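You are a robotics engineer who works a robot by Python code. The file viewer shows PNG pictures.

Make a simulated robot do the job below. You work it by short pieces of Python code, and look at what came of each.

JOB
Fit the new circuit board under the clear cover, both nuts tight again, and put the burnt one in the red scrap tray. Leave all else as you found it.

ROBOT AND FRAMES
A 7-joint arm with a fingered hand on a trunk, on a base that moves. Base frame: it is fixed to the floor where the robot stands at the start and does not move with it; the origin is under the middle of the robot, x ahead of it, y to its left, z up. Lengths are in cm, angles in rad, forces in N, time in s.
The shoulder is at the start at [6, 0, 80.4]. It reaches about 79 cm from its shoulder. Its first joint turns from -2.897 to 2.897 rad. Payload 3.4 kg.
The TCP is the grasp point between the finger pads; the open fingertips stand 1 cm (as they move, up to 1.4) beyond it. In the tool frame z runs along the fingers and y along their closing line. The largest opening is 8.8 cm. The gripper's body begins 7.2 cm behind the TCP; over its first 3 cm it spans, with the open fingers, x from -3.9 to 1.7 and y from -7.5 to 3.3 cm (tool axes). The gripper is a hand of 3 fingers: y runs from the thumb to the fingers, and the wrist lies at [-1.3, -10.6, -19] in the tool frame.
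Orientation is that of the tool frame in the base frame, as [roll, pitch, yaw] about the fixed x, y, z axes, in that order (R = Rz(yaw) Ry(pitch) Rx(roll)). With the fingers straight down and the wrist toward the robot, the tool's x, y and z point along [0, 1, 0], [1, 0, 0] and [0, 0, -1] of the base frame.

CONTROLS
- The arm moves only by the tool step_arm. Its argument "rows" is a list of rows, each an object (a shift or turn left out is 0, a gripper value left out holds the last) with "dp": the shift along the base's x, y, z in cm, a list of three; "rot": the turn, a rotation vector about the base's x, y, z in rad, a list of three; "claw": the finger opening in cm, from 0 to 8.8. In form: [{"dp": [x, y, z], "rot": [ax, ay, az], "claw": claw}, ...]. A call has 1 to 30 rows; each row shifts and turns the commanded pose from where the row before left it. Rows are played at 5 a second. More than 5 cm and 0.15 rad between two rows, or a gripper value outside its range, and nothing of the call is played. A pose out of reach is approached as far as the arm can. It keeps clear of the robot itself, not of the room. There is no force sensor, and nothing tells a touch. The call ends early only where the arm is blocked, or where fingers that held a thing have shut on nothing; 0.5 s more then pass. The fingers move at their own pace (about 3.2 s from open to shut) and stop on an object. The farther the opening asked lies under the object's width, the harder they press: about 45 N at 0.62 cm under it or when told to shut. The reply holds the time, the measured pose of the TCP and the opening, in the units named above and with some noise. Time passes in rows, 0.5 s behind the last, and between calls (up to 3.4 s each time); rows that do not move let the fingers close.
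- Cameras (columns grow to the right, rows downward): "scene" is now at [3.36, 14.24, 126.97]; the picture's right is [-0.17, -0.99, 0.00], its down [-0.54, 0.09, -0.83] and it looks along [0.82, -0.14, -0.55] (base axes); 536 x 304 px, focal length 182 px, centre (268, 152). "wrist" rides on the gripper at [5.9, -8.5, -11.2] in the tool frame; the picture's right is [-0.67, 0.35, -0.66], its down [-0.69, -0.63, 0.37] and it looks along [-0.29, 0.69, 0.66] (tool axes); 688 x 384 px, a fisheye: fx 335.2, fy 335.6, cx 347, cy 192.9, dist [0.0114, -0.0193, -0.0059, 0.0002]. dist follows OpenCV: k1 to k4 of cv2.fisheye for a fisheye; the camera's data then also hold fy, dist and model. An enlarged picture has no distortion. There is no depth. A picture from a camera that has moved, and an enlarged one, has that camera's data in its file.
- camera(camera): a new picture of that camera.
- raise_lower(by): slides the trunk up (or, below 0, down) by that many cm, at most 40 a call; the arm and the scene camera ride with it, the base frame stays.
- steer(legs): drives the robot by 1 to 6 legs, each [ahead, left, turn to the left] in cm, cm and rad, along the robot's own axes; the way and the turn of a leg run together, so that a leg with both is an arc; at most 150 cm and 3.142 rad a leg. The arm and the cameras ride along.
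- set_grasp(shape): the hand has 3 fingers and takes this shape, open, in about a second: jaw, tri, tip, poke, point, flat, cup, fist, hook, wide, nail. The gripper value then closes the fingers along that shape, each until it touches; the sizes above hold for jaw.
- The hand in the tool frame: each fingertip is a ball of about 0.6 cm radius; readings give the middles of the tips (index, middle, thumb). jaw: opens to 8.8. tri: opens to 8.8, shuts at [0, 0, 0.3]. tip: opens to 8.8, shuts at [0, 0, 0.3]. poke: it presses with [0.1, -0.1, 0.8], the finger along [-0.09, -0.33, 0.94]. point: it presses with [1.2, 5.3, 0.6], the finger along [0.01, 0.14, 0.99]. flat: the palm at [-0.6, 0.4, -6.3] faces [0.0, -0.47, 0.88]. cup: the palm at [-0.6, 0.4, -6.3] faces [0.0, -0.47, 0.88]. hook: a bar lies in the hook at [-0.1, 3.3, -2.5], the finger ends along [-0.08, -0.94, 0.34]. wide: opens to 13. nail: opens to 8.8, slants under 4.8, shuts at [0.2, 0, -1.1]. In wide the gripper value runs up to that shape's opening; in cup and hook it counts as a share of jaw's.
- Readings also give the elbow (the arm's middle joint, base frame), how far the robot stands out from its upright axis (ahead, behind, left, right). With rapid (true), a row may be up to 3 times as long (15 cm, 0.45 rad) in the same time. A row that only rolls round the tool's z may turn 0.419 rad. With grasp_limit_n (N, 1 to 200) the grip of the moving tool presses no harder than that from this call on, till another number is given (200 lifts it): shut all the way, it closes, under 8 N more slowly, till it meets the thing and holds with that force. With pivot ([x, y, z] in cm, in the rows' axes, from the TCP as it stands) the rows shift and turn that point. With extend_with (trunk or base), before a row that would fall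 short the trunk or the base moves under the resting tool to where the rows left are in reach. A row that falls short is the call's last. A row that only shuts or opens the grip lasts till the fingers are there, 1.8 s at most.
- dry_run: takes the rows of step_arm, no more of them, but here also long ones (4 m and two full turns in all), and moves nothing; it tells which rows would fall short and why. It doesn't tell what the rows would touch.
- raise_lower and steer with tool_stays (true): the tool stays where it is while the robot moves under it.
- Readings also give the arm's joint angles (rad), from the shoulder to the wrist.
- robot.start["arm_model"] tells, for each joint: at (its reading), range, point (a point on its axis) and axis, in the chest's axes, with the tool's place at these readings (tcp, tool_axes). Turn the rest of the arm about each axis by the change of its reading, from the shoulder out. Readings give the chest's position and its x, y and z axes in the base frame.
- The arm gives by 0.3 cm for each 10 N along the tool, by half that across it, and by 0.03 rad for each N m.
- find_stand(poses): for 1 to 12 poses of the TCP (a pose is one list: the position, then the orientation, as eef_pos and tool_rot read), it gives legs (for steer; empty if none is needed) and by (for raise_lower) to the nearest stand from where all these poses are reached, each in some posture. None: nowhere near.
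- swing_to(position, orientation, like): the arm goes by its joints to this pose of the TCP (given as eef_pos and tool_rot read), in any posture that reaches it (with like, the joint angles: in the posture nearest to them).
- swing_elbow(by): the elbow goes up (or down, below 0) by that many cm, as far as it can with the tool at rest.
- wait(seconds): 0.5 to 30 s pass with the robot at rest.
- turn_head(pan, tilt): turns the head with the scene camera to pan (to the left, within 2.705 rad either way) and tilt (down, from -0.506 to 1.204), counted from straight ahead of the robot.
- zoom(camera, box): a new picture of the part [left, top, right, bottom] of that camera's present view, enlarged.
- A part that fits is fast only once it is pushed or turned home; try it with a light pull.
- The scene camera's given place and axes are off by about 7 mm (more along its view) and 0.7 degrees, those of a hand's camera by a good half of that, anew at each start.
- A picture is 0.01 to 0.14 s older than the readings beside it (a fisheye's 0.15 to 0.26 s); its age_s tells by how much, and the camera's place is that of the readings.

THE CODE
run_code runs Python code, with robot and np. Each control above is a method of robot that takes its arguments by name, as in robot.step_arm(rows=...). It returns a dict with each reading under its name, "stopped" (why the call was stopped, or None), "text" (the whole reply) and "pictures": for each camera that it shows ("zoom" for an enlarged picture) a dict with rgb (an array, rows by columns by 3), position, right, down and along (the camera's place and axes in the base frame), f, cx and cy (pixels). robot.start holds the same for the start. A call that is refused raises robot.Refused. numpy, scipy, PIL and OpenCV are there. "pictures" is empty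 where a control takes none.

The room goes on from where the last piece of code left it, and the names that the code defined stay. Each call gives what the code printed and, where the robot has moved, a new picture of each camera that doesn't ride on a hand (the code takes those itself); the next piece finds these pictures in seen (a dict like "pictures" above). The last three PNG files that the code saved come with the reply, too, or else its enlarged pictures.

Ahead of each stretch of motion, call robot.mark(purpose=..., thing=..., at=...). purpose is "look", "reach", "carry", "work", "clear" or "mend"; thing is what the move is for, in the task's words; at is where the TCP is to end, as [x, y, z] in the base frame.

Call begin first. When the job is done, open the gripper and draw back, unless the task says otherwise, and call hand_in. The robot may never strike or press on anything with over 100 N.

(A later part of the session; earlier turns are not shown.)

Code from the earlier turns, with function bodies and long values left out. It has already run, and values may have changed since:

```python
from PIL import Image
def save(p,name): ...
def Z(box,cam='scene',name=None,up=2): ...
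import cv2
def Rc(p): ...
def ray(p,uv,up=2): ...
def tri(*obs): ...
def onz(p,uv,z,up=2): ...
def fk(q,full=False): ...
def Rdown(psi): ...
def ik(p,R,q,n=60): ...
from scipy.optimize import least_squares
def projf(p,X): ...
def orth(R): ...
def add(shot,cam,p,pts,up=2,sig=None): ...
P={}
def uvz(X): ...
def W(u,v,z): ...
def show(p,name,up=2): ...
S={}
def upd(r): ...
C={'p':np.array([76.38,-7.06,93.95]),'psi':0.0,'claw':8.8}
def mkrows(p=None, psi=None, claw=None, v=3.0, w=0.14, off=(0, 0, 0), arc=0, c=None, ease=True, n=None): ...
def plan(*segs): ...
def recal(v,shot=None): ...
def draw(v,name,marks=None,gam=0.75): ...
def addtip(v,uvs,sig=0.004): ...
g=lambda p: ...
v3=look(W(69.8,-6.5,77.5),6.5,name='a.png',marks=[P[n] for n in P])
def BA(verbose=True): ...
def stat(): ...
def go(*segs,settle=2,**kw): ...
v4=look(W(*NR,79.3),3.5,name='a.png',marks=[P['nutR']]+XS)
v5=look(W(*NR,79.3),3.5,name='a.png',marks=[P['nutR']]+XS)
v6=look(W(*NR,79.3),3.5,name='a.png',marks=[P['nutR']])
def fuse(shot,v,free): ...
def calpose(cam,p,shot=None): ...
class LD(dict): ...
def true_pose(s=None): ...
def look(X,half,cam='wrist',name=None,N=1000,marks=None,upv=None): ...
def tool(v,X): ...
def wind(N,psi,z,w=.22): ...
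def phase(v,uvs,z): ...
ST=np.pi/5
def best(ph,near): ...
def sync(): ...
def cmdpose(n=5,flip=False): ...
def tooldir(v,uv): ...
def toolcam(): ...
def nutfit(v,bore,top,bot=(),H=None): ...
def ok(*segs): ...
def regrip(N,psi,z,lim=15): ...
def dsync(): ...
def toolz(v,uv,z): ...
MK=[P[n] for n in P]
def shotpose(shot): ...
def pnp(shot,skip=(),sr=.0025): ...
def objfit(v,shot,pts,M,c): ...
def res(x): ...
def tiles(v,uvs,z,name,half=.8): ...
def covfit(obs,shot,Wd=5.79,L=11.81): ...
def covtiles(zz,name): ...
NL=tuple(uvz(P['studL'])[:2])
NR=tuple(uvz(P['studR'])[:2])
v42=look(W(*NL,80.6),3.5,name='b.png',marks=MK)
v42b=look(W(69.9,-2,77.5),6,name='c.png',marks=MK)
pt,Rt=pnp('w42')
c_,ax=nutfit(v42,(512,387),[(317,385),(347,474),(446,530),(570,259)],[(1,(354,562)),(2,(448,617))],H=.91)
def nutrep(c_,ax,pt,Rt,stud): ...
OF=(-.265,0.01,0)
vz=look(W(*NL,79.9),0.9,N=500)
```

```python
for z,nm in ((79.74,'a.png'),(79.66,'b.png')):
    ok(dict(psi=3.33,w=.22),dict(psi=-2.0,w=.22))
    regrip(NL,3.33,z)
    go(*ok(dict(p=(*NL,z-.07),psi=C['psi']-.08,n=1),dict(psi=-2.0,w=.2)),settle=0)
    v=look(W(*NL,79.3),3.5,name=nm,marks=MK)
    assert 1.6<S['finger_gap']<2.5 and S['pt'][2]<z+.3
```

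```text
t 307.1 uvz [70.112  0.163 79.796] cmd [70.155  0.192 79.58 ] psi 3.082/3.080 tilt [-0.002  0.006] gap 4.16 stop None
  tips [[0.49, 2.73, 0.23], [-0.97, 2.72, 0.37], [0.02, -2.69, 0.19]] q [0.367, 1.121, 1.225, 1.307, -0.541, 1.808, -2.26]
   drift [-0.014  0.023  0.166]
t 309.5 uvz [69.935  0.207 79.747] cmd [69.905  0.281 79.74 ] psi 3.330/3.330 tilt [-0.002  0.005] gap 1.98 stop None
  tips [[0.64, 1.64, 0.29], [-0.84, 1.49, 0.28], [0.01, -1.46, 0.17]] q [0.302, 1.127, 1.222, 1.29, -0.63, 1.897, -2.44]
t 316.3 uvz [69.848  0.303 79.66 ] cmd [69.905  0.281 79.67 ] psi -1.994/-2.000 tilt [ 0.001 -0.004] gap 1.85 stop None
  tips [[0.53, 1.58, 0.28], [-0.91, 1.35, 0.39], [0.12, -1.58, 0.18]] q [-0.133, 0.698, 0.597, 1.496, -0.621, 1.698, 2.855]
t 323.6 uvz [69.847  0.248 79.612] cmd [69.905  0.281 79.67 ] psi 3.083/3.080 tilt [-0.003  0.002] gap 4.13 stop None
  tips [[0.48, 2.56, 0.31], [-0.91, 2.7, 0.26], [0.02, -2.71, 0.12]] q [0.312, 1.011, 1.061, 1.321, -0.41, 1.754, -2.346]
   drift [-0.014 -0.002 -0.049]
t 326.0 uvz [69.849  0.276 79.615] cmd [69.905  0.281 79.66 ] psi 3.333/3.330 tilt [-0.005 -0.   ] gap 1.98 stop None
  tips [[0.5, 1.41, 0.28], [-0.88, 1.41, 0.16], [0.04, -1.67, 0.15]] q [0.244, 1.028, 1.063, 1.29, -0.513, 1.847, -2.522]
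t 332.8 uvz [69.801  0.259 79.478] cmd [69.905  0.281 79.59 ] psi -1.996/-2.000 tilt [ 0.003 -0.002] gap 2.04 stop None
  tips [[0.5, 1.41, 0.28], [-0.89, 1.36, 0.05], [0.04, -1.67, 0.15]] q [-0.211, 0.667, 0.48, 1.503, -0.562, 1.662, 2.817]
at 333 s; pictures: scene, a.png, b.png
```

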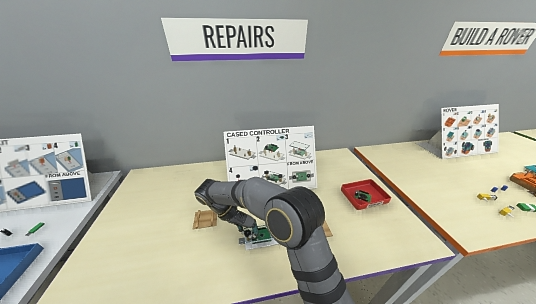

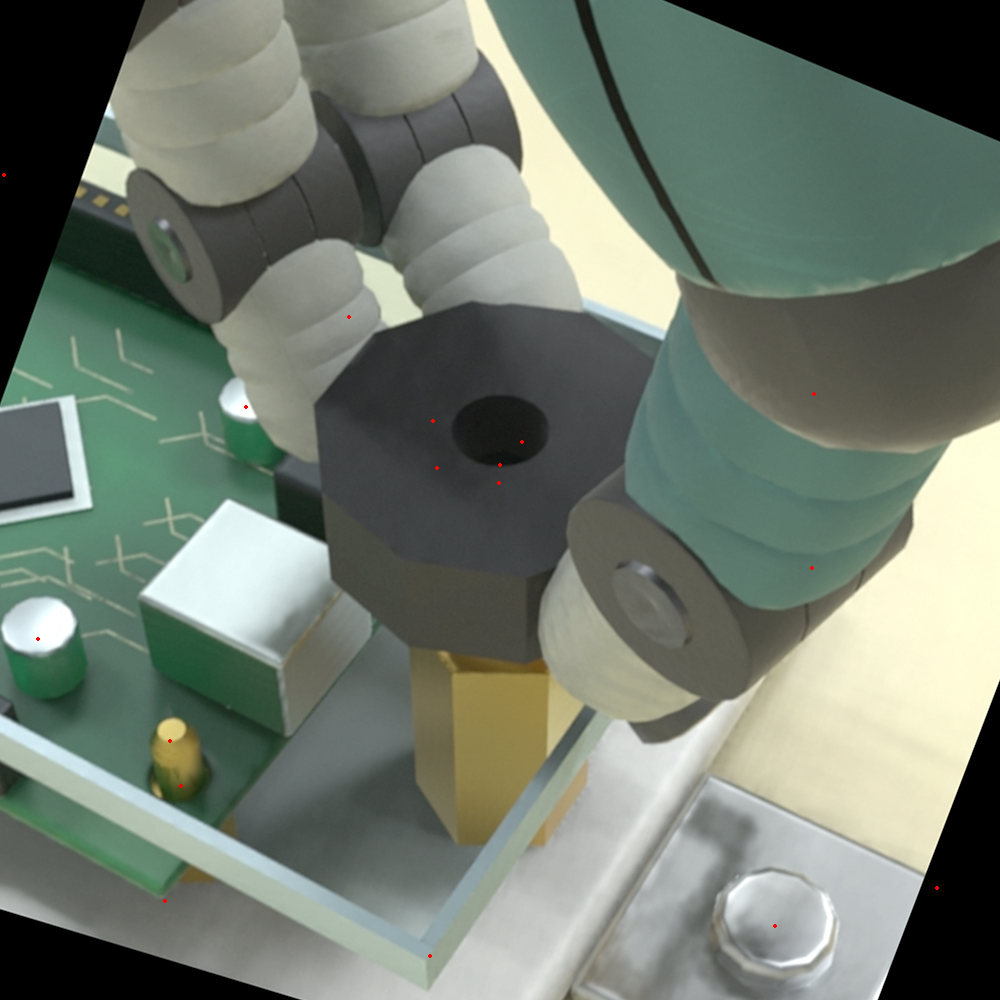

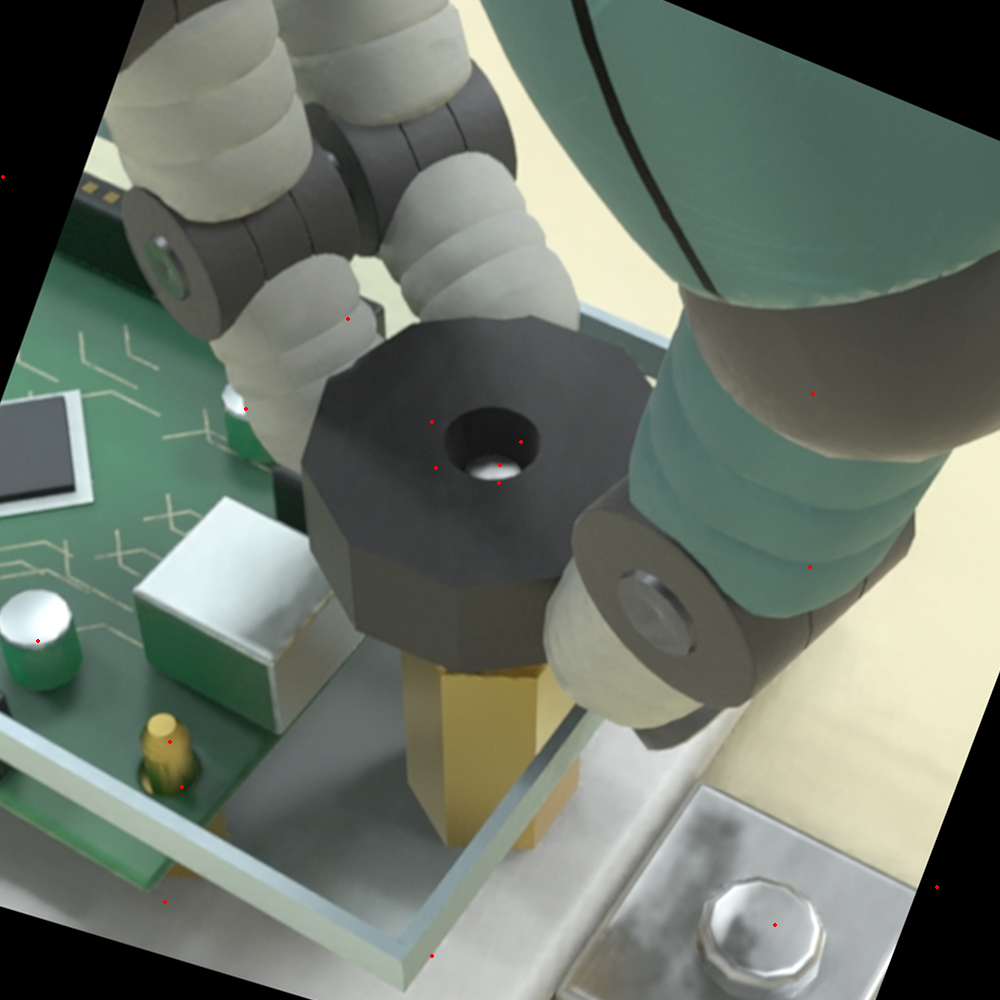

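```python
def phase2(v,bore,uvs,z):
    c=onz(v,bore,z,1);X=uvz(np.array([onz(v,uv,z,1) for uv in uvs])-c);a=np.arctan2(X[:,1],X[:,0]);print('r',np.linalg.norm(X,axis=1),(a+ST/2)%ST-ST/2);return np.angle(np.exp(10j*a).sum())/10
ph=phase2(v,(492,443),[(302,465),(350,547),(457,587),(621,346)],79.85);p0=best(ph,3.35);print(ph,p0)
p1=p0-9*ST-.04 if p0>3.35 else -2.1
ok(dict(psi=p0,w=.22),dict(psi=p1,w=.22))
z=79.6
regrip(NL,p0,z)
go(*ok(dict(p=(*NL,z-.06),psi=C['psi']-.08,n=1),dict(psi=p1,w=.2)),settle=1)
v=look(W(*NL,79.3),3.5,name='a.png',marks=MK)
vz=look(W(*NL,79.7),0.9,N=500);draw(vz,'b.png',gam=.4)
```

```text
r [1.298 1.31  1.284 1.314] [-0.262 -0.259 -0.278 -0.246]
-0.26136919845611345 3.4785970522804632
t 340.1 uvz [69.911  0.225 79.593] cmd [69.905  0.281 79.59 ] psi 3.233/3.229 tilt [-0.     0.001] gap 4.1 stop None
  tips [[0.45, 2.63, 0.31], [-0.9, 2.68, 0.33], [-0.03, -2.77, 0.26]] q [0.208, 0.942, 0.916, 1.3, -0.368, 1.777, -2.527]
   drift [ 0.011 -0.021  0.023]
t 342.5 uvz [69.913  0.269 79.629] cmd [69.905  0.281 79.6  ] psi 3.483/3.479 tilt [-0.  0.] gap 1.99 stop None
  tips [[0.52, 1.63, 0.33], [-1.03, 1.49, 0.35], [-0.06, -1.58, 0.21]] q [0.155, 0.951, 0.927, 1.292, -0.482, 1.843, -2.702]
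t 350.3 uvz [69.912  0.218 79.519] cmd [69.905  0.281 79.54 ] psi -2.216/-2.216 tilt [-0.002 -0.004] gap 1.8 stop None
  tips [[0.56, 1.61, 0.24], [-0.89, 1.44, 0.21], [0.03, -1.56, 0.29]] q [-0.279, 0.698, 0.342, 1.41, -0.407, 1.707, 2.911]
at 350 s; pictures: scene, a.png, b.png
```

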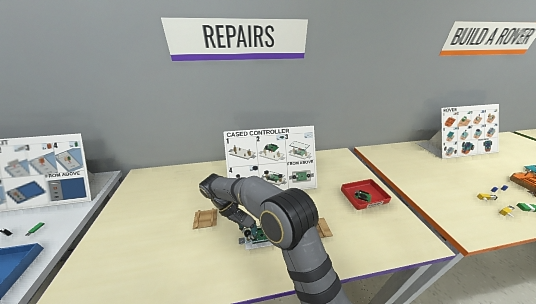

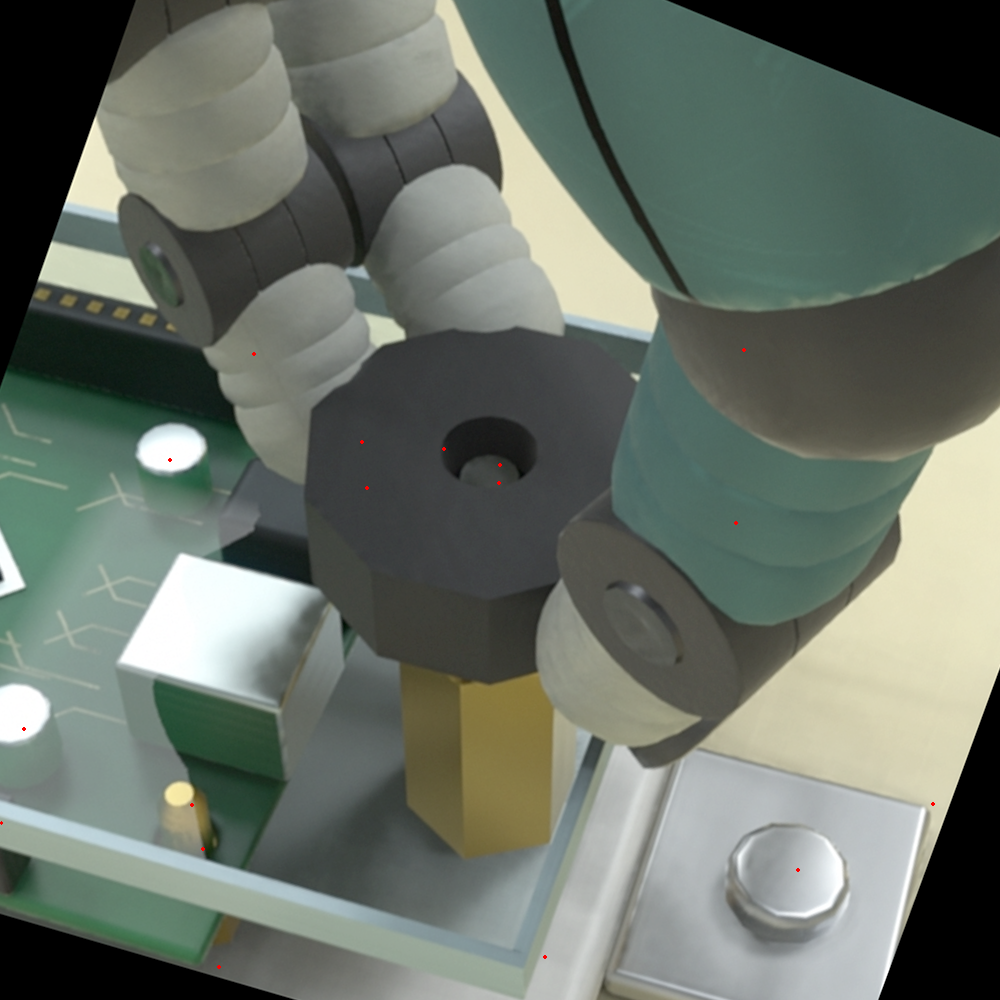

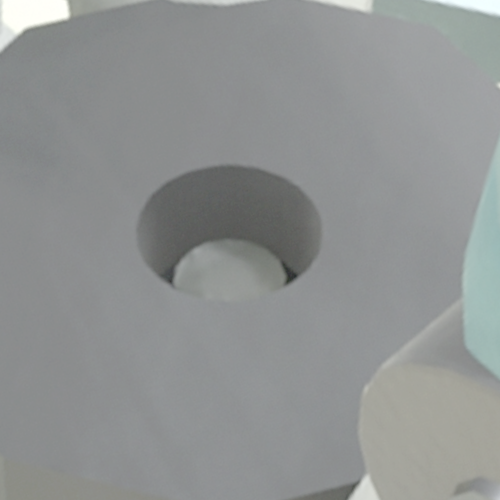

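```python
ph=phase2(v,(490,453),[(306,497),(373,571),(489,598),(595,340)],79.75);p0=best(ph,3.35);print(ph,p0)
z=79.53
regrip(NL,p0,z,lim=22)
def ntile(N=520):
    v=look(S['pt'],2,N=50);return look(S['pf']+S['Rf']@np.array([-.05,.03,.1]),2.2,N=N)
def strip(T,name,gam=.55):
    Image.fromarray(np.hstack([(255*(t['rgb']/255.)**gam).astype(np.uint8) for t in T])).save(name)
NT=[ntile()]
go(*ok(dict(p=(*NL,z-.05),psi=C['psi']-.08,n=1),dict(psi=-0.2,w=.18)),settle=1);NT.append(ntile())
strip(NT,'a.png')
```

```text
r [1.301 1.301 1.283 1.347] [ 0.297  0.298  0.292 -0.3  ]
0.3036962267597968 3.415343946778415
t 358.0 uvz [69.834  0.25  79.484] cmd [69.905  0.281 79.54 ] psi 3.164/3.165 tilt [-0.003  0.004] gap 4.03 stop None
  tips [[0.49, 2.8, 0.36], [-1.0, 2.69, 0.34], [-0.02, -2.72, 0.27]] q [0.169, 0.885, 0.799, 1.312, -0.258, 1.733, -2.539]
   drift [-0.003  0.005 -0.036]
t 360.0 uvz [69.886  0.289 79.462] cmd [69.905  0.281 79.53 ] psi 3.410/3.415 tilt [-0.002  0.003] gap 1.83 stop None
  tips [[0.33, 1.62, 0.3], [-0.91, 1.46, 0.19], [0.06, -1.41, 0.2]] q [0.115, 0.902, 0.812, 1.292, -0.375, 1.801, -2.705]
t 365.5 uvz [69.792  0.136 79.335] cmd [69.905  0.281 79.48 ] psi -0.208/-0.200 tilt [-0.001  0.001] gap 1.75 stop None
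  tips [[0.33, 1.62, 0.3], [-0.99, 1.25, 0.3], [0.13, -1.47, 0.17]] q [-0.129, 0.079, 0.417, 2.295, -1.077, 0.518, 1.641]
at 365 s; pictures: scene, a.png
```

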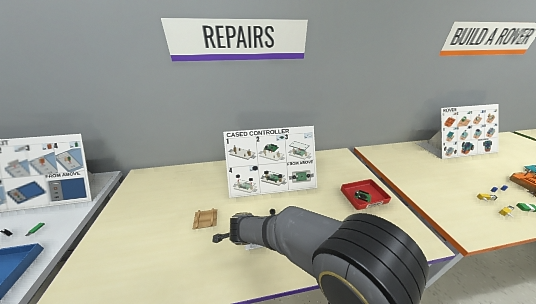

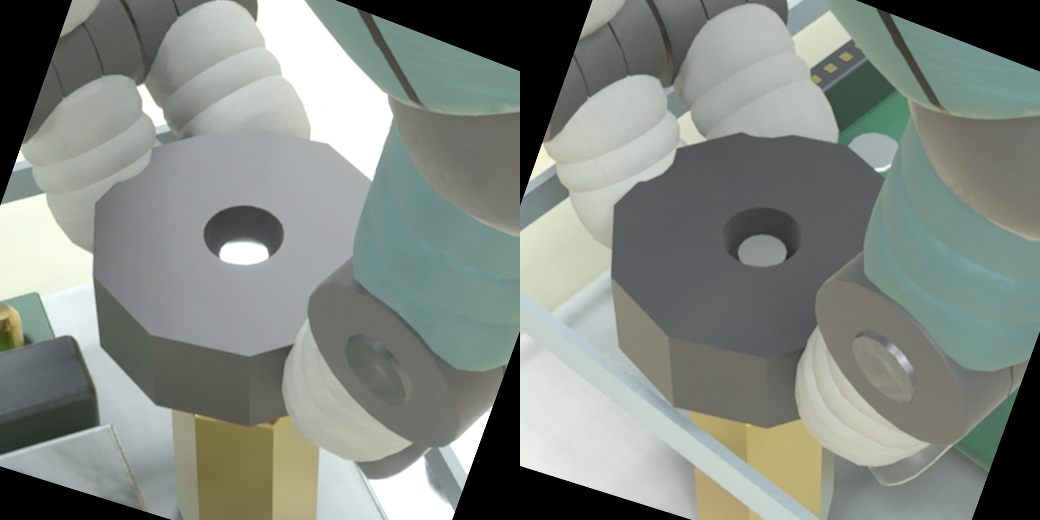

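```python
def nphase(t):
    # angle of the nut's corners in the tool frame, from its left silhouette and bore
    g=cv2.GaussianBlur(cv2.cvtColor(t['rgb'],cv2.COLOR_RGB2GRAY).astype(np.float32),(0,0),1.5);g=np.log(g+8)
    gx=np.abs(cv2.Sobel(g,cv2.CV_32F,1,0));col=gx[365:395,165:280].mean(0);return 165+int(col.argmax())
print([nphase(t) for t in NT])
for k in range(3):
    go(*ok(dict(psi=C['psi']-.4,n=3,ease=False)),settle=1);NT.append(ntile());print(nphase(NT[-1]))
    if abs(nphase(NT[-1])-nphase(NT[1]))>12: break
strip(NT[2:],'a.png')
```

```text
[279, 275]
t 366.6 uvz [69.766  0.18  79.319] cmd [69.905  0.281 79.48 ] psi -0.603/-0.600 tilt [ 0.001 -0.005] gap 1.74 stop None
  tips [[0.33, 1.62, 0.3], [-0.99, 1.25, 0.3], [0.01, -1.51, 0.17]] q [-0.218, 0.197, 0.435, 2.161, -1.007, 0.857, 1.951]
255
at 367 s; pictures: scene, a.png
```

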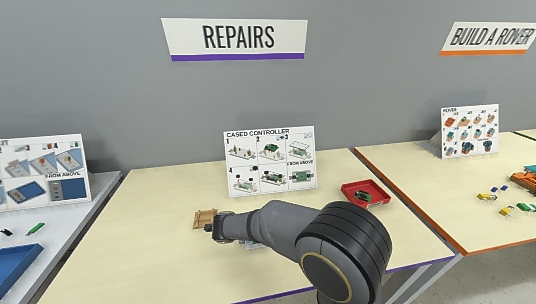

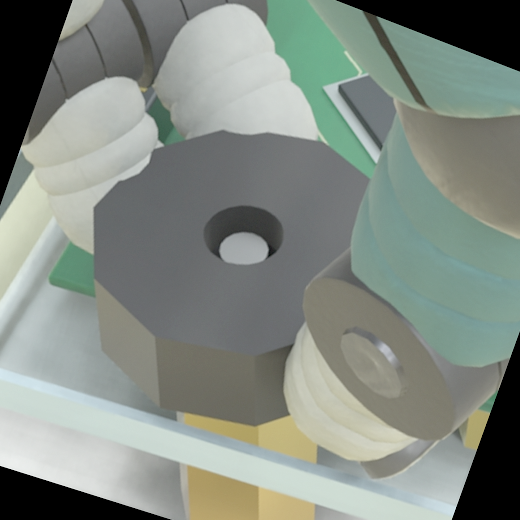

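```python
go(*ok(dict(psi=C['psi']-.3,n=3,ease=False)),settle=1);NT.append(ntile())
strip(NT[-2:],'a.png')
```

```text
t 367.7 uvz [69.846  0.265 79.364] cmd [69.905  0.281 79.48 ] psi -0.900/-0.900 tilt [ 0.001 -0.001] gap 1.74 stop None
  tips [[0.42, 1.45, 0.23], [-0.89, 1.39, 0.25], [-0.04, -1.44, 0.13]] q [-0.271, 0.3, 0.422, 2.026, -0.913, 1.073, 2.131]
at 368 s; pictures: scene, a.png
```

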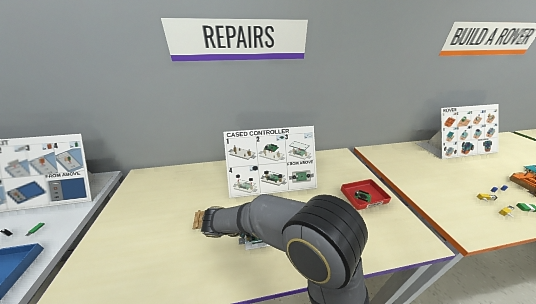

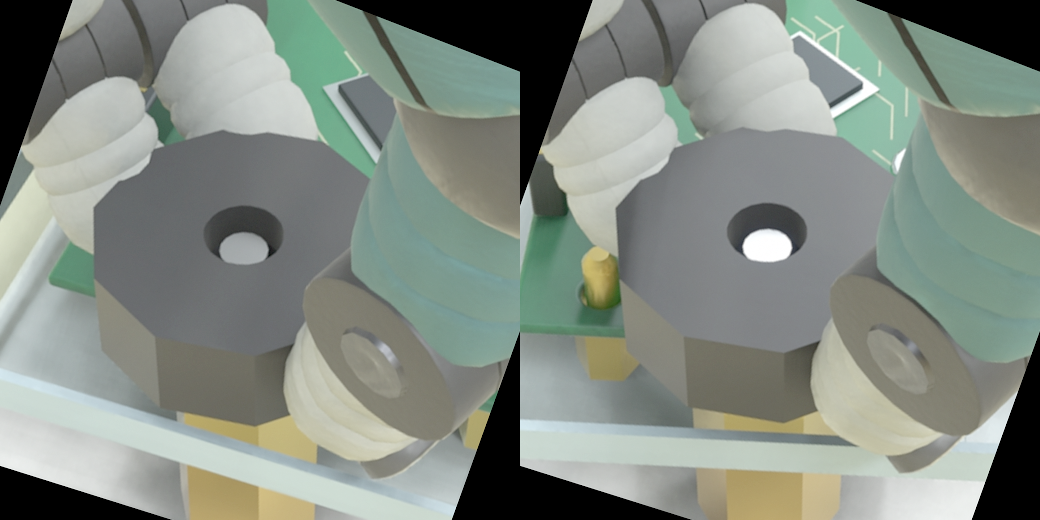

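```python
go(*ok(dict(psi=C['psi']-.45,n=4,ease=False)),settle=1);NT.append(ntile())
strip(NT[-2:],'a.png')
```

```text
t 369.2 uvz [69.879  0.233 79.322] cmd [69.905  0.281 79.48 ] psi -1.352/-1.350 tilt [ 0.    -0.004] gap 1.83 stop None
  tips [[0.47, 1.48, 0.31], [-0.92, 1.43, 0.23], [-0.04, -1.44, 0.13]] q [-0.33, 0.457, 0.374, 1.801, -0.752, 1.349, 2.386]
at 369 s; pictures: scene, a.png
```

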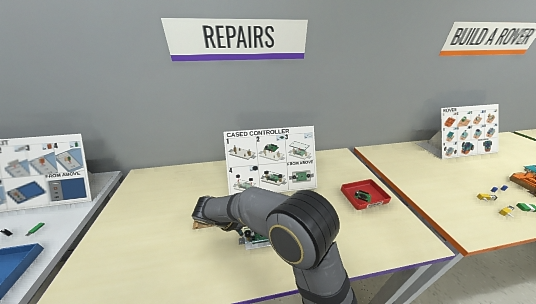

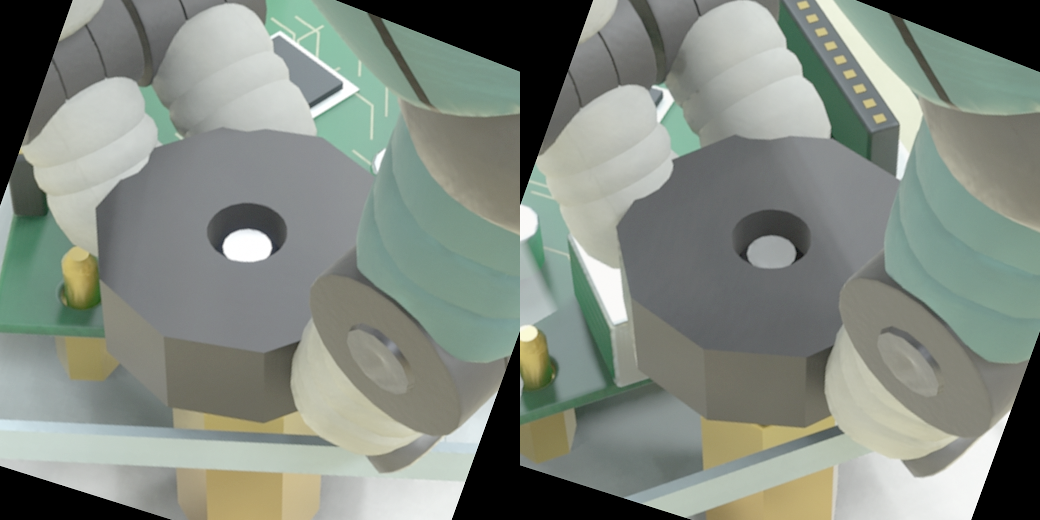

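```python
print(phase2(NT[-2],(247,232),[(165,337),(263,351)],79.676),phase2(NT[-1],(251,239),[(185,350),(286,356)],79.676))
go(*ok(dict(psi=C['psi']-.3,n=3,ease=False)),settle=2);NT.append(ntile())
strip(NT[-2:],'a.png')
```

```text
r [1.299 1.281] [-0.159 -0.172]
r [1.287 1.272] [0.126 0.122]
-0.1656731699888298 0.12411984433305209
t 370.4 uvz [69.878  0.253 79.373] cmd [69.905  0.281 79.48 ] psi -1.648/-1.650 tilt [ 0.001 -0.001] gap 1.74 stop None
  tips [[0.41, 1.52, 0.32], [-1.02, 1.4, 0.17], [-0.04, -1.44, 0.13]] q [-0.349, 0.546, 0.333, 1.655, -0.628, 1.491, 2.548]
at 370 s; pictures: scene, a.png
```

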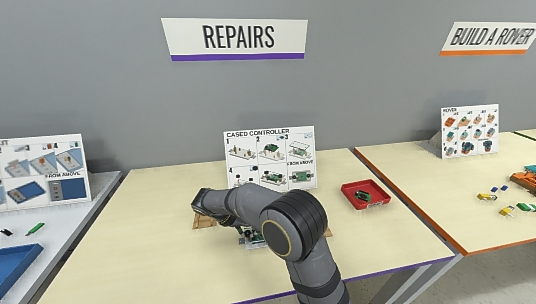

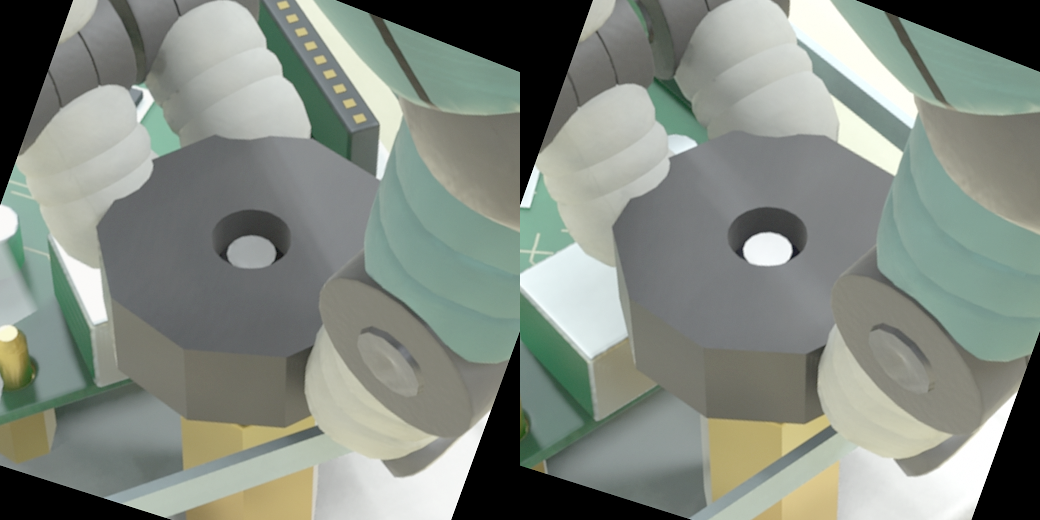

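```python
go(*ok(dict(psi=C['psi']-.35,n=3,ease=False)),settle=2);NT.append(ntile())
strip(NT[-2:],'a.png')
```

```text
t 372.0 uvz [69.871  0.305 79.438] cmd [69.905  0.281 79.48 ] psi -1.996/-2.000 tilt [-0.     0.001] gap 1.64 stop None
  tips [[0.68, 1.51, 0.23], [-0.93, 1.45, 0.3], [-0.14, -1.65, 0.24]] q [-0.351, 0.637, 0.283, 1.497, -0.468, 1.625, 2.745]
at 372 s; pictures: scene, a.png
```

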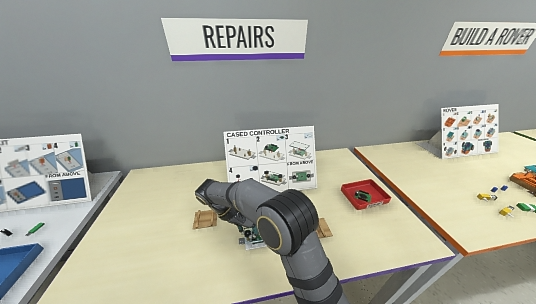

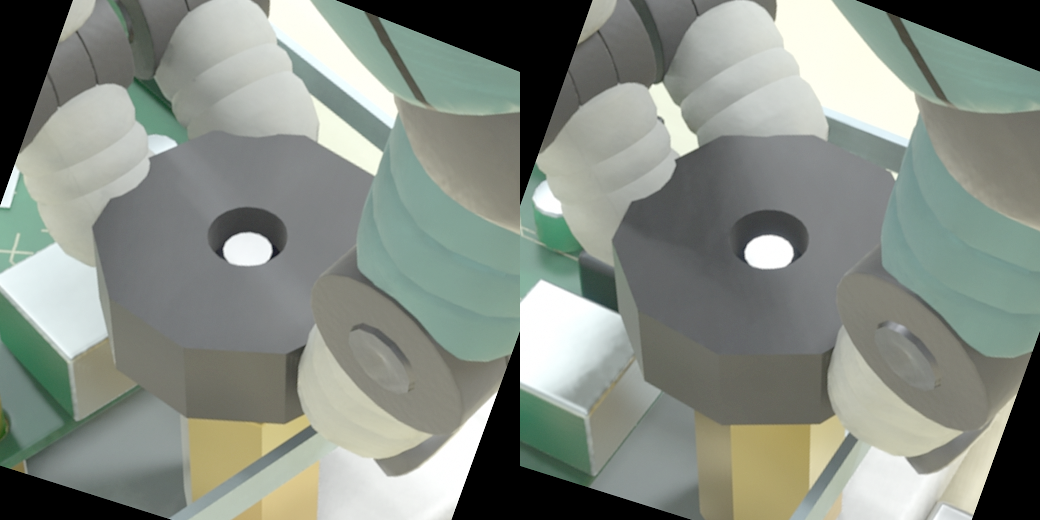

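```python
print(phase2(NT[-2],(247,237),[(185,348),(285,353)],79.676),phase2(NT[-1],(249,239),[(201,354),(300,353)],79.676))
go(*ok(dict(psi=C['psi']-.35,n=3,ease=False)),settle=2);NT.append(ntile())
strip(NT[-2:],'a.png')
```

```text
r [1.277 1.271] [-0.149 -0.153]
r [1.284 1.285] [0.22  0.204]
-0.15091318311973603 0.21195370763325658
t 373.3 uvz [69.876  0.22  79.561] cmd [69.905  0.281 79.48 ] psi -2.344/-2.350 tilt [ 0.    -0.002] gap 1.71 stop None
  tips [[0.53, 1.43, 0.32], [-0.9, 1.37, 0.19], [-0.29, -1.65, 0.25]] q [-0.335, 0.703, 0.229, 1.375, -0.295, 1.717, 2.957]
at 373 s; pictures: scene, a.png
```

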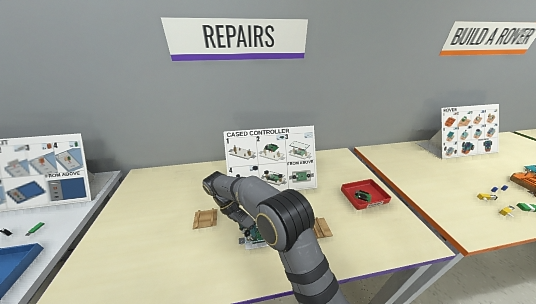

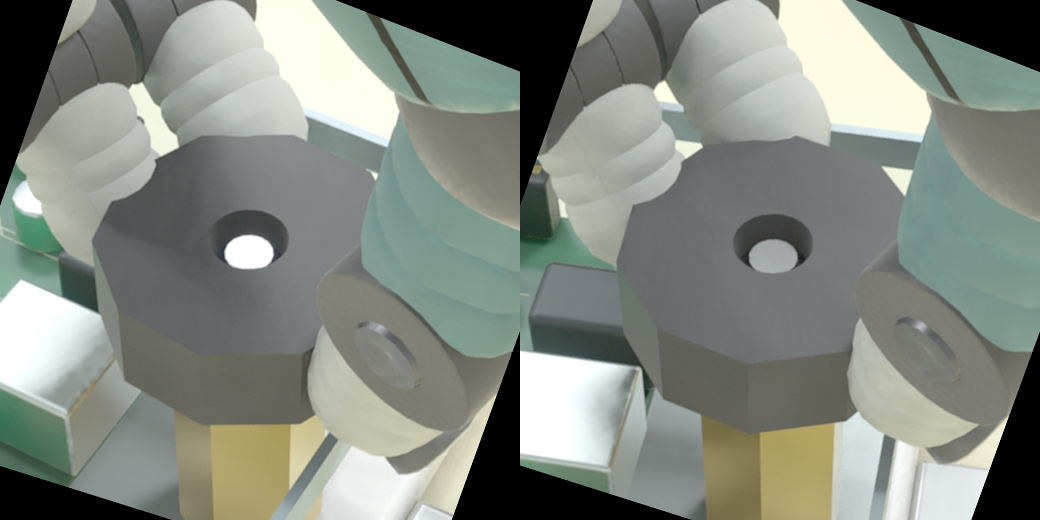

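```python
from scipy.ndimage import map_coordinates
def edgepts(v,c,ab,angs,rng=5):
    g=cv2.cvtColor(v['rgb'],cv2.COLOR_RGB2GRAY).astype(float);g=cv2.GaussianBlur(g,(0,0),.8);out=[]
    for a in angs:
        p=np.array(c)+[ab[0]*np.cos(a),ab[1]*np.sin(a)];n=np.array([np.cos(a)/ab[0],np.sin(a)/ab[1]]);n/=np.linalg.norm(n)
        s=np.arange(-rng,rng+.01,.1);q=p+s[:,None]*n;I=map_coordinates(g,[q[:,1]-.5,q[:,0]-.5],order=3);d=np.abs(np.gradient(I));w=np.clip(d-.5*d.max(),0,None);out.append(p+n*(w@s)/w.sum())
    return np.array(out)
def depth(v,bore,tip,rng=5):
    A=edgepts(v,bore[:2],bore[2:],np.radians(np.r_[140:400:6]),rng);B=edgepts(v,tip[:2],tip[2:],np.radians(np.r_[170:371:6]),rng)
    def circ(Q):
        X=np.array([onz(v,u,79.68,1)[:2] for u in Q]);return least_squares(lambda c:np.linalg.norm(X-c[:2],axis=1)-c[2],np.r_[X.mean(0),.3],loss='soft_l1',f_scale=.003).x
    a,b=circ(A),circ(B);h=a[:2]-v['position'][:2];dh=np.linalg.norm(h);e=(a[:2]-b[:2])@h/dh
    print('r %.3f %.3f depth %.4f'%(a[2],b[2],e*(v['position'][2]-79.68)/(dh-e)))
depth(v4,(506,481,48,35),(505,498,30,22))
depth(v5,(498,460,48,35),(498,480,30,22))
depth(v6,(499,468,48,35),(499,492,30,22))
depth(v3,(283,463,29,24),(285,472,18,15),3)
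depth(NT[-1],(253,243,40,29),(253,257,25,18),4)
depth(NT[-4],(251,239,40,29),(251,253,25,18),4)
depth(NT[2],(243,235,40,29),(244,250,25,18),4)
print(phase2(NT[-1],(253,243),[(227,363),(137,329),(326,352)],79.676))
```

```text
r 0.329 0.202 depth 0.1900
r 0.331 0.204 depth 0.2151
r 0.331 0.201 depth 0.2480
r 0.325 0.207 depth 0.1873
r 0.334 0.200 depth 0.1772
r 0.328 0.198 depth 0.1843
r 0.331 0.199 depth 0.1929
r [1.301 1.316 1.309] [ 0.012  0.017 -0.003]
0.008465915144978041
at 373 s; pictures: none, as the robot has not moved
```

```python
robot.mark(purpose='clear',thing='the left nut',at=W(*NL,82).tolist())
go(dict(claw=4.2),dict(p=(*NL,82),psi=C['psi']+.1,v=1.3),settle=2)
v45=look(W(*NL,79.5),2.2,N=520);strip([v45],'a.png');v45b=look(W(69.9,-3,78),7,name='b.png');dsync();C['psi']=(C['psi']+S['psi'])/2
tr=uvz(P['tnR'])
robot.mark(purpose='reach',thing='the right nut',at=W(tr[0],tr[1],76.25).tolist())
go(*ok(dict(p=(tr[0],tr[1]+.05,78.6),psi=0.2,arc=2.0,w=.149)),settle=3)
v46=look(P['tnR']-[0,0,.4],3.5,name='c.png',marks=MK)
```

```text
t 376.1 uvz [69.909  0.065 81.925] cmd [69.905  0.281 82.   ] psi -2.257/-2.250 tilt [-0.001  0.003] gap 4.16 stop None
  tips [[0.52, 2.73, 0.27], [-0.87, 2.73, 0.45], [-0.09, -2.83, 0.24]] q [-0.34, 0.649, 0.237, 1.382, -0.33, 1.751, 2.878]
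   drift [ 0.002 -0.08  -0.028]
t 380.5 uvz [ 79.926 -10.71   78.648] cmd [ 80.145 -10.716  78.6  ] psi 0.203/0.200 tilt [-0.002 -0.002] gap 4.16 stop None
  tips [[0.52, 2.73, 0.27], [-0.87, 2.73, 0.45], [-0.09, -2.83, 0.24]] q [0.641, 0.379, 0.714, 2.023, -0.489, 0.213, 0.199]
at 381 s; pictures: scene, a.png, b.png, c.png
```

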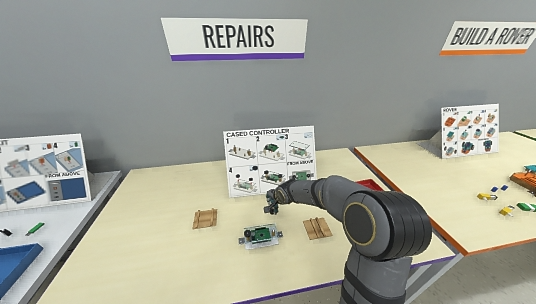

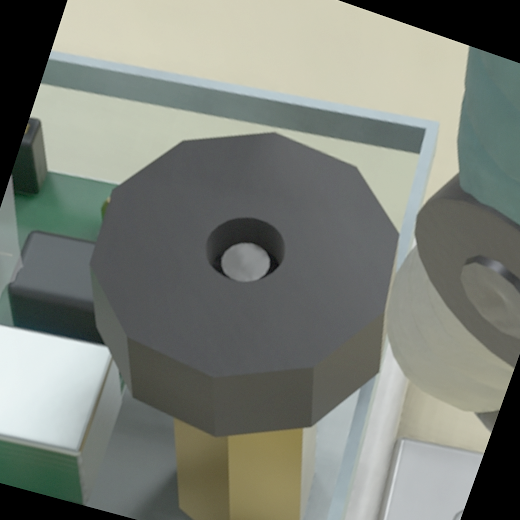

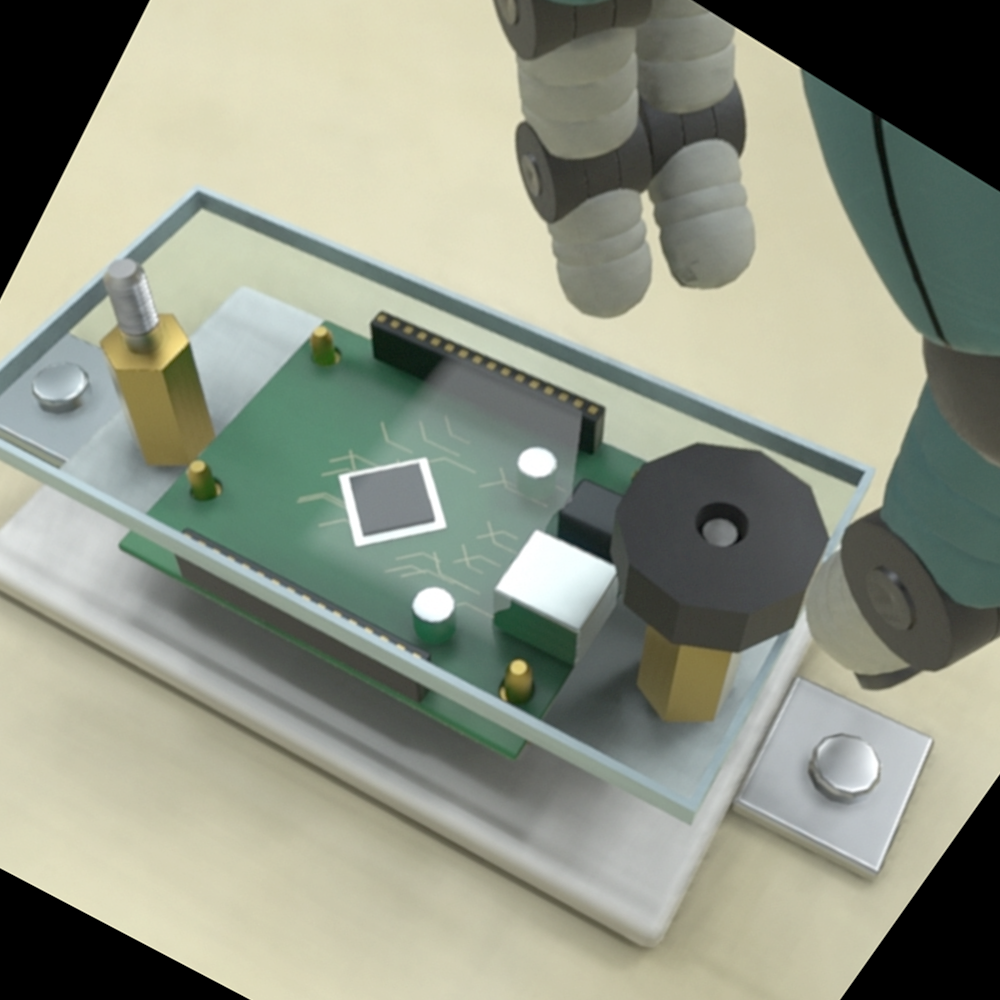

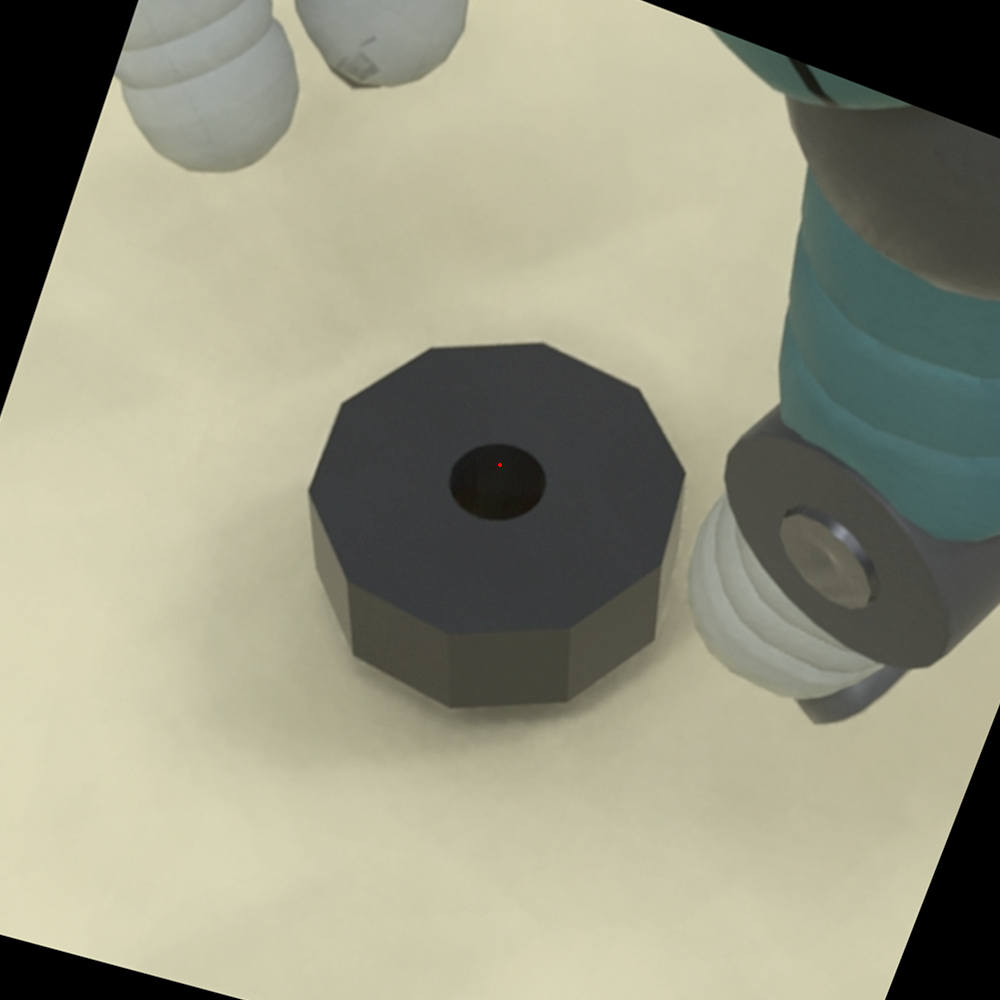

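```python
depth(v45,(246,249,39,32),(245,262,25,20),4);print(phase2(v45,(246,249),[(91,262),(127,336),(215,376),(312,367),(382,313),(398,236),(355,166),(274,132),(183,140)],79.676))
c_,ax=nutfit(v46,(498,482),[(309,490),(342,404),(432,349),(543,343),(639,388),(686,472),(660,565),(569,628),(448,634),(348,581)],[(6,(654,641)),(7,(567,702)),(8,(449,708)),(9,(353,655))],H=.91)
o=toolcam();c_=o+(c_-o)*(1-.06/(c_[2]-o[2]))
d=S['Rf']@(c_-[-.08,.0,-.2]);print(uvz(d),uvz(S['pf']+d));C['p']=S['pf'].copy();tgt=uvz(C['p']+d);tgt[2]=max(tgt[2],76.22)
go(dict(p=tuple(tgt),v=1.0),dict(claw=1.5),dict(),settle=1,grasp_limit_n=12)
assert 1.7<S['finger_gap']<2.5
robot.mark(purpose='carry',thing='the right nut',at=W(*NR,79.8).tolist())
segs=(dict(p=(tgt[0],tgt[1],78.6),v=.9,ease=False),dict(p=(*NR,81.5),psi=3.0,off=(-.25,.0,0),arc=2.2,w=.149))
ok(*segs,dict(p=(*NR,79.7)),dict(psi=-2.3))
go(*segs,settle=4)
v47=look(W(*NR,81.4),1.9);draw(v47,'a.png',gam=.5)
v47b=look(W(69.9,-8,77.5),5.5,name='b.png',marks=MK)
```

```text
r 0.333 0.200 depth 0.1925
r [1.3   1.306 1.295 1.301 1.294 1.288 1.301 1.308 1.317] [0.025 0.035 0.046 0.03  0.017 0.027 0.055 0.05  0.042]
0.036231009603853705
nut top [-0.024  0.127  2.29 ] [0.015 0.02  0.034] axis [ 0.003 -0.     1.   ] [0.006 0.006] ph -0.058 h 0.91 rms 0.3
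[ 0.071  0.092 -2.431] [ 80.032 -10.625  76.21 ]
t 383.3 uvz [ 80.173 -10.669  76.193] cmd [ 80.032 -10.625  76.22 ] psi 0.203/0.200 tilt [-0.001 -0.005] gap 1.79 stop None
  tips [[0.65, 1.26, 0.3], [-0.88, 1.43, 0.36], [0.01, -1.6, 0.23]] q [0.508, 0.422, 0.569, 2.025, -0.552, 0.141, 0.265]
t 389.3 uvz [70.005 -9.398 81.466] cmd [69.906 -9.39  81.5  ] psi 3.001/3.000 tilt [-0.001  0.002] gap 1.77 stop None
  tips [[0.49, 1.37, 0.3], [-0.88, 1.43, 0.36], [-0.02, -1.71, 0.19]] q [0.679, 1.112, 1.34, 1.431, -0.607, 1.876, -2.299]
at 389 s; pictures: scene, a.png, b.png
```

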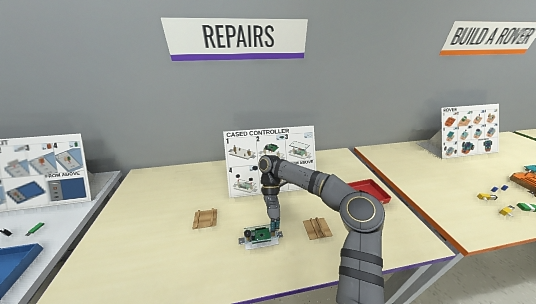

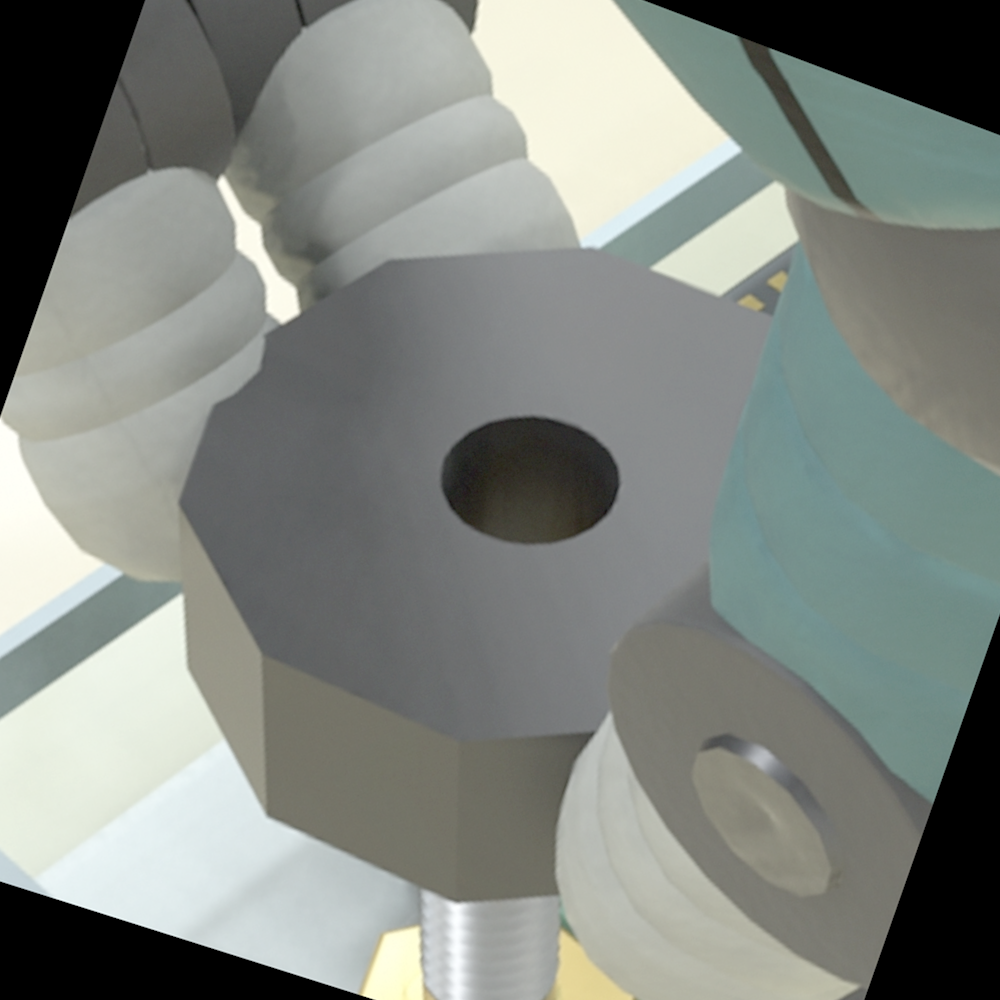

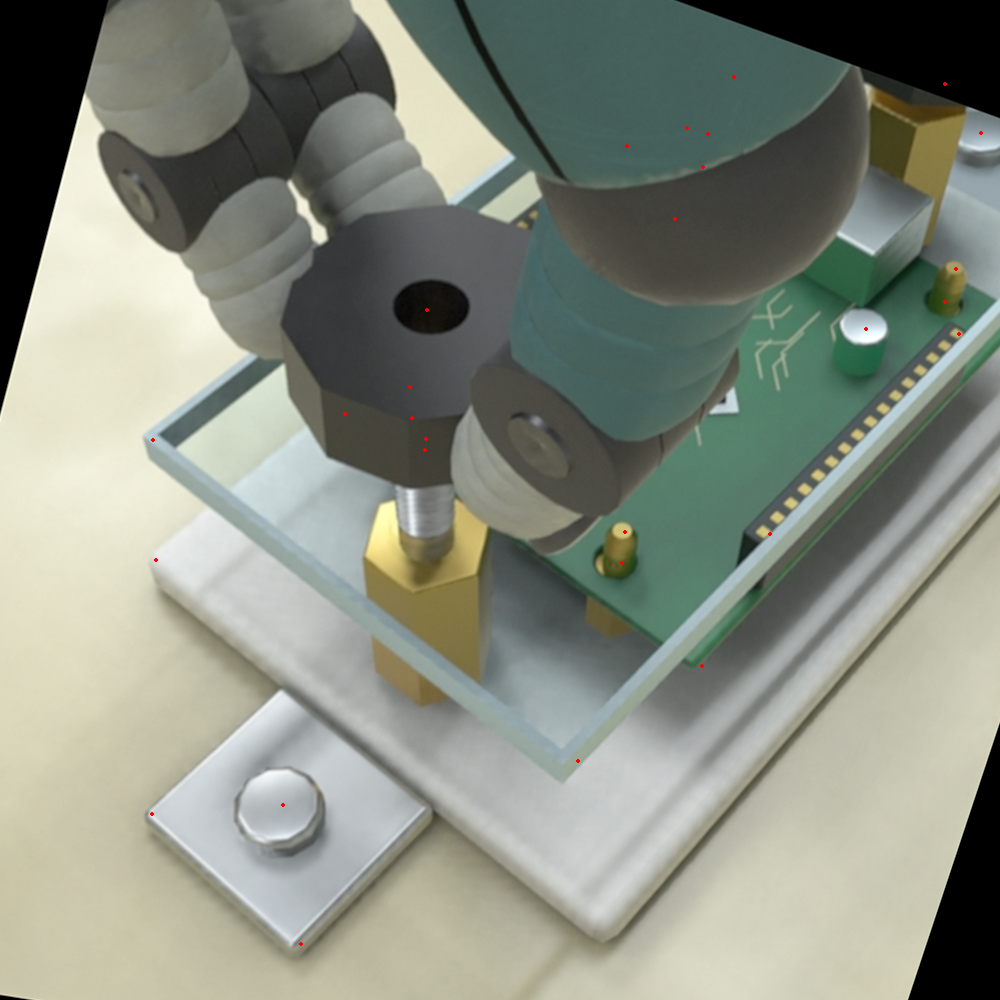

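```python
add('w47','wrist',v47b,dict(p4=(621,531),p1=(955,269),tabRN=(146,815),tabRF=(296,947),scrR=(279,807),scrL=(980,132)),up=1)
pt,Rt=pnp('w47')
c_,ax=nutfit(v47,(531,480),[(180,500),(262,654),(459,739),(598,248),(388,261)],[(0,(188,666)),(1,(267,815)),(2,(459,902))],H=.91)
o=toolcam();c_=o+(c_-o)*(1-.04/(c_[2]-o[2]));nutrep(c_,ax,pt,Rt,'studR')
assert np.linalg.norm(ax[:2])<.06
OF=tuple(np.r_[(c_+.9*ax)[:2],0]);print(OF);C['p']=pt.copy();zs=80.08+c_[2]-.1;print(zs)
go(dict(p=(*NR,80.8),off=OF,v=.5),dict(p=(*NR,zs),off=OF,v=.25),settle=2)
v48=look(W(*NR,79.3),3.5,name='a.png',marks=MK)
```

```text
w47 tcp [70.06  -9.326 81.405] psi -3.2823 tilt [-0.001  0.001] rms 0.64
nut top [-0.191 -0.106 -0.285] [0.023 0.034 0.046] axis [ 0.031 -0.005  1.   ] [0.007 0.006] ph -0.103 h 0.90 rms 0.5
top [ 0.277 -0.037  2.239] bottom [ 0.277 -0.075  1.01 ] axis [-0.    -0.031 -1.   ] stud in tool [-0.165  0.141  1.914]
(np.float64(-0.13991643255984967), np.float64(-0.14052124501893482), np.float64(0.0))
79.65462024693107
t 391.9 uvz [69.718 -9.445 79.752] cmd [69.782 -9.261 79.655] psi 3.002/3.000 tilt [-0.002  0.002] gap 1.83 stop None
  tips [[0.49, 1.37, 0.3], [-1.02, 1.4, 0.32], [-0.02, -1.71, 0.19]] q [0.686, 1.131, 1.319, 1.463, -0.625, 1.838, -2.304]
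at 392 s; pictures: scene, a.png
```

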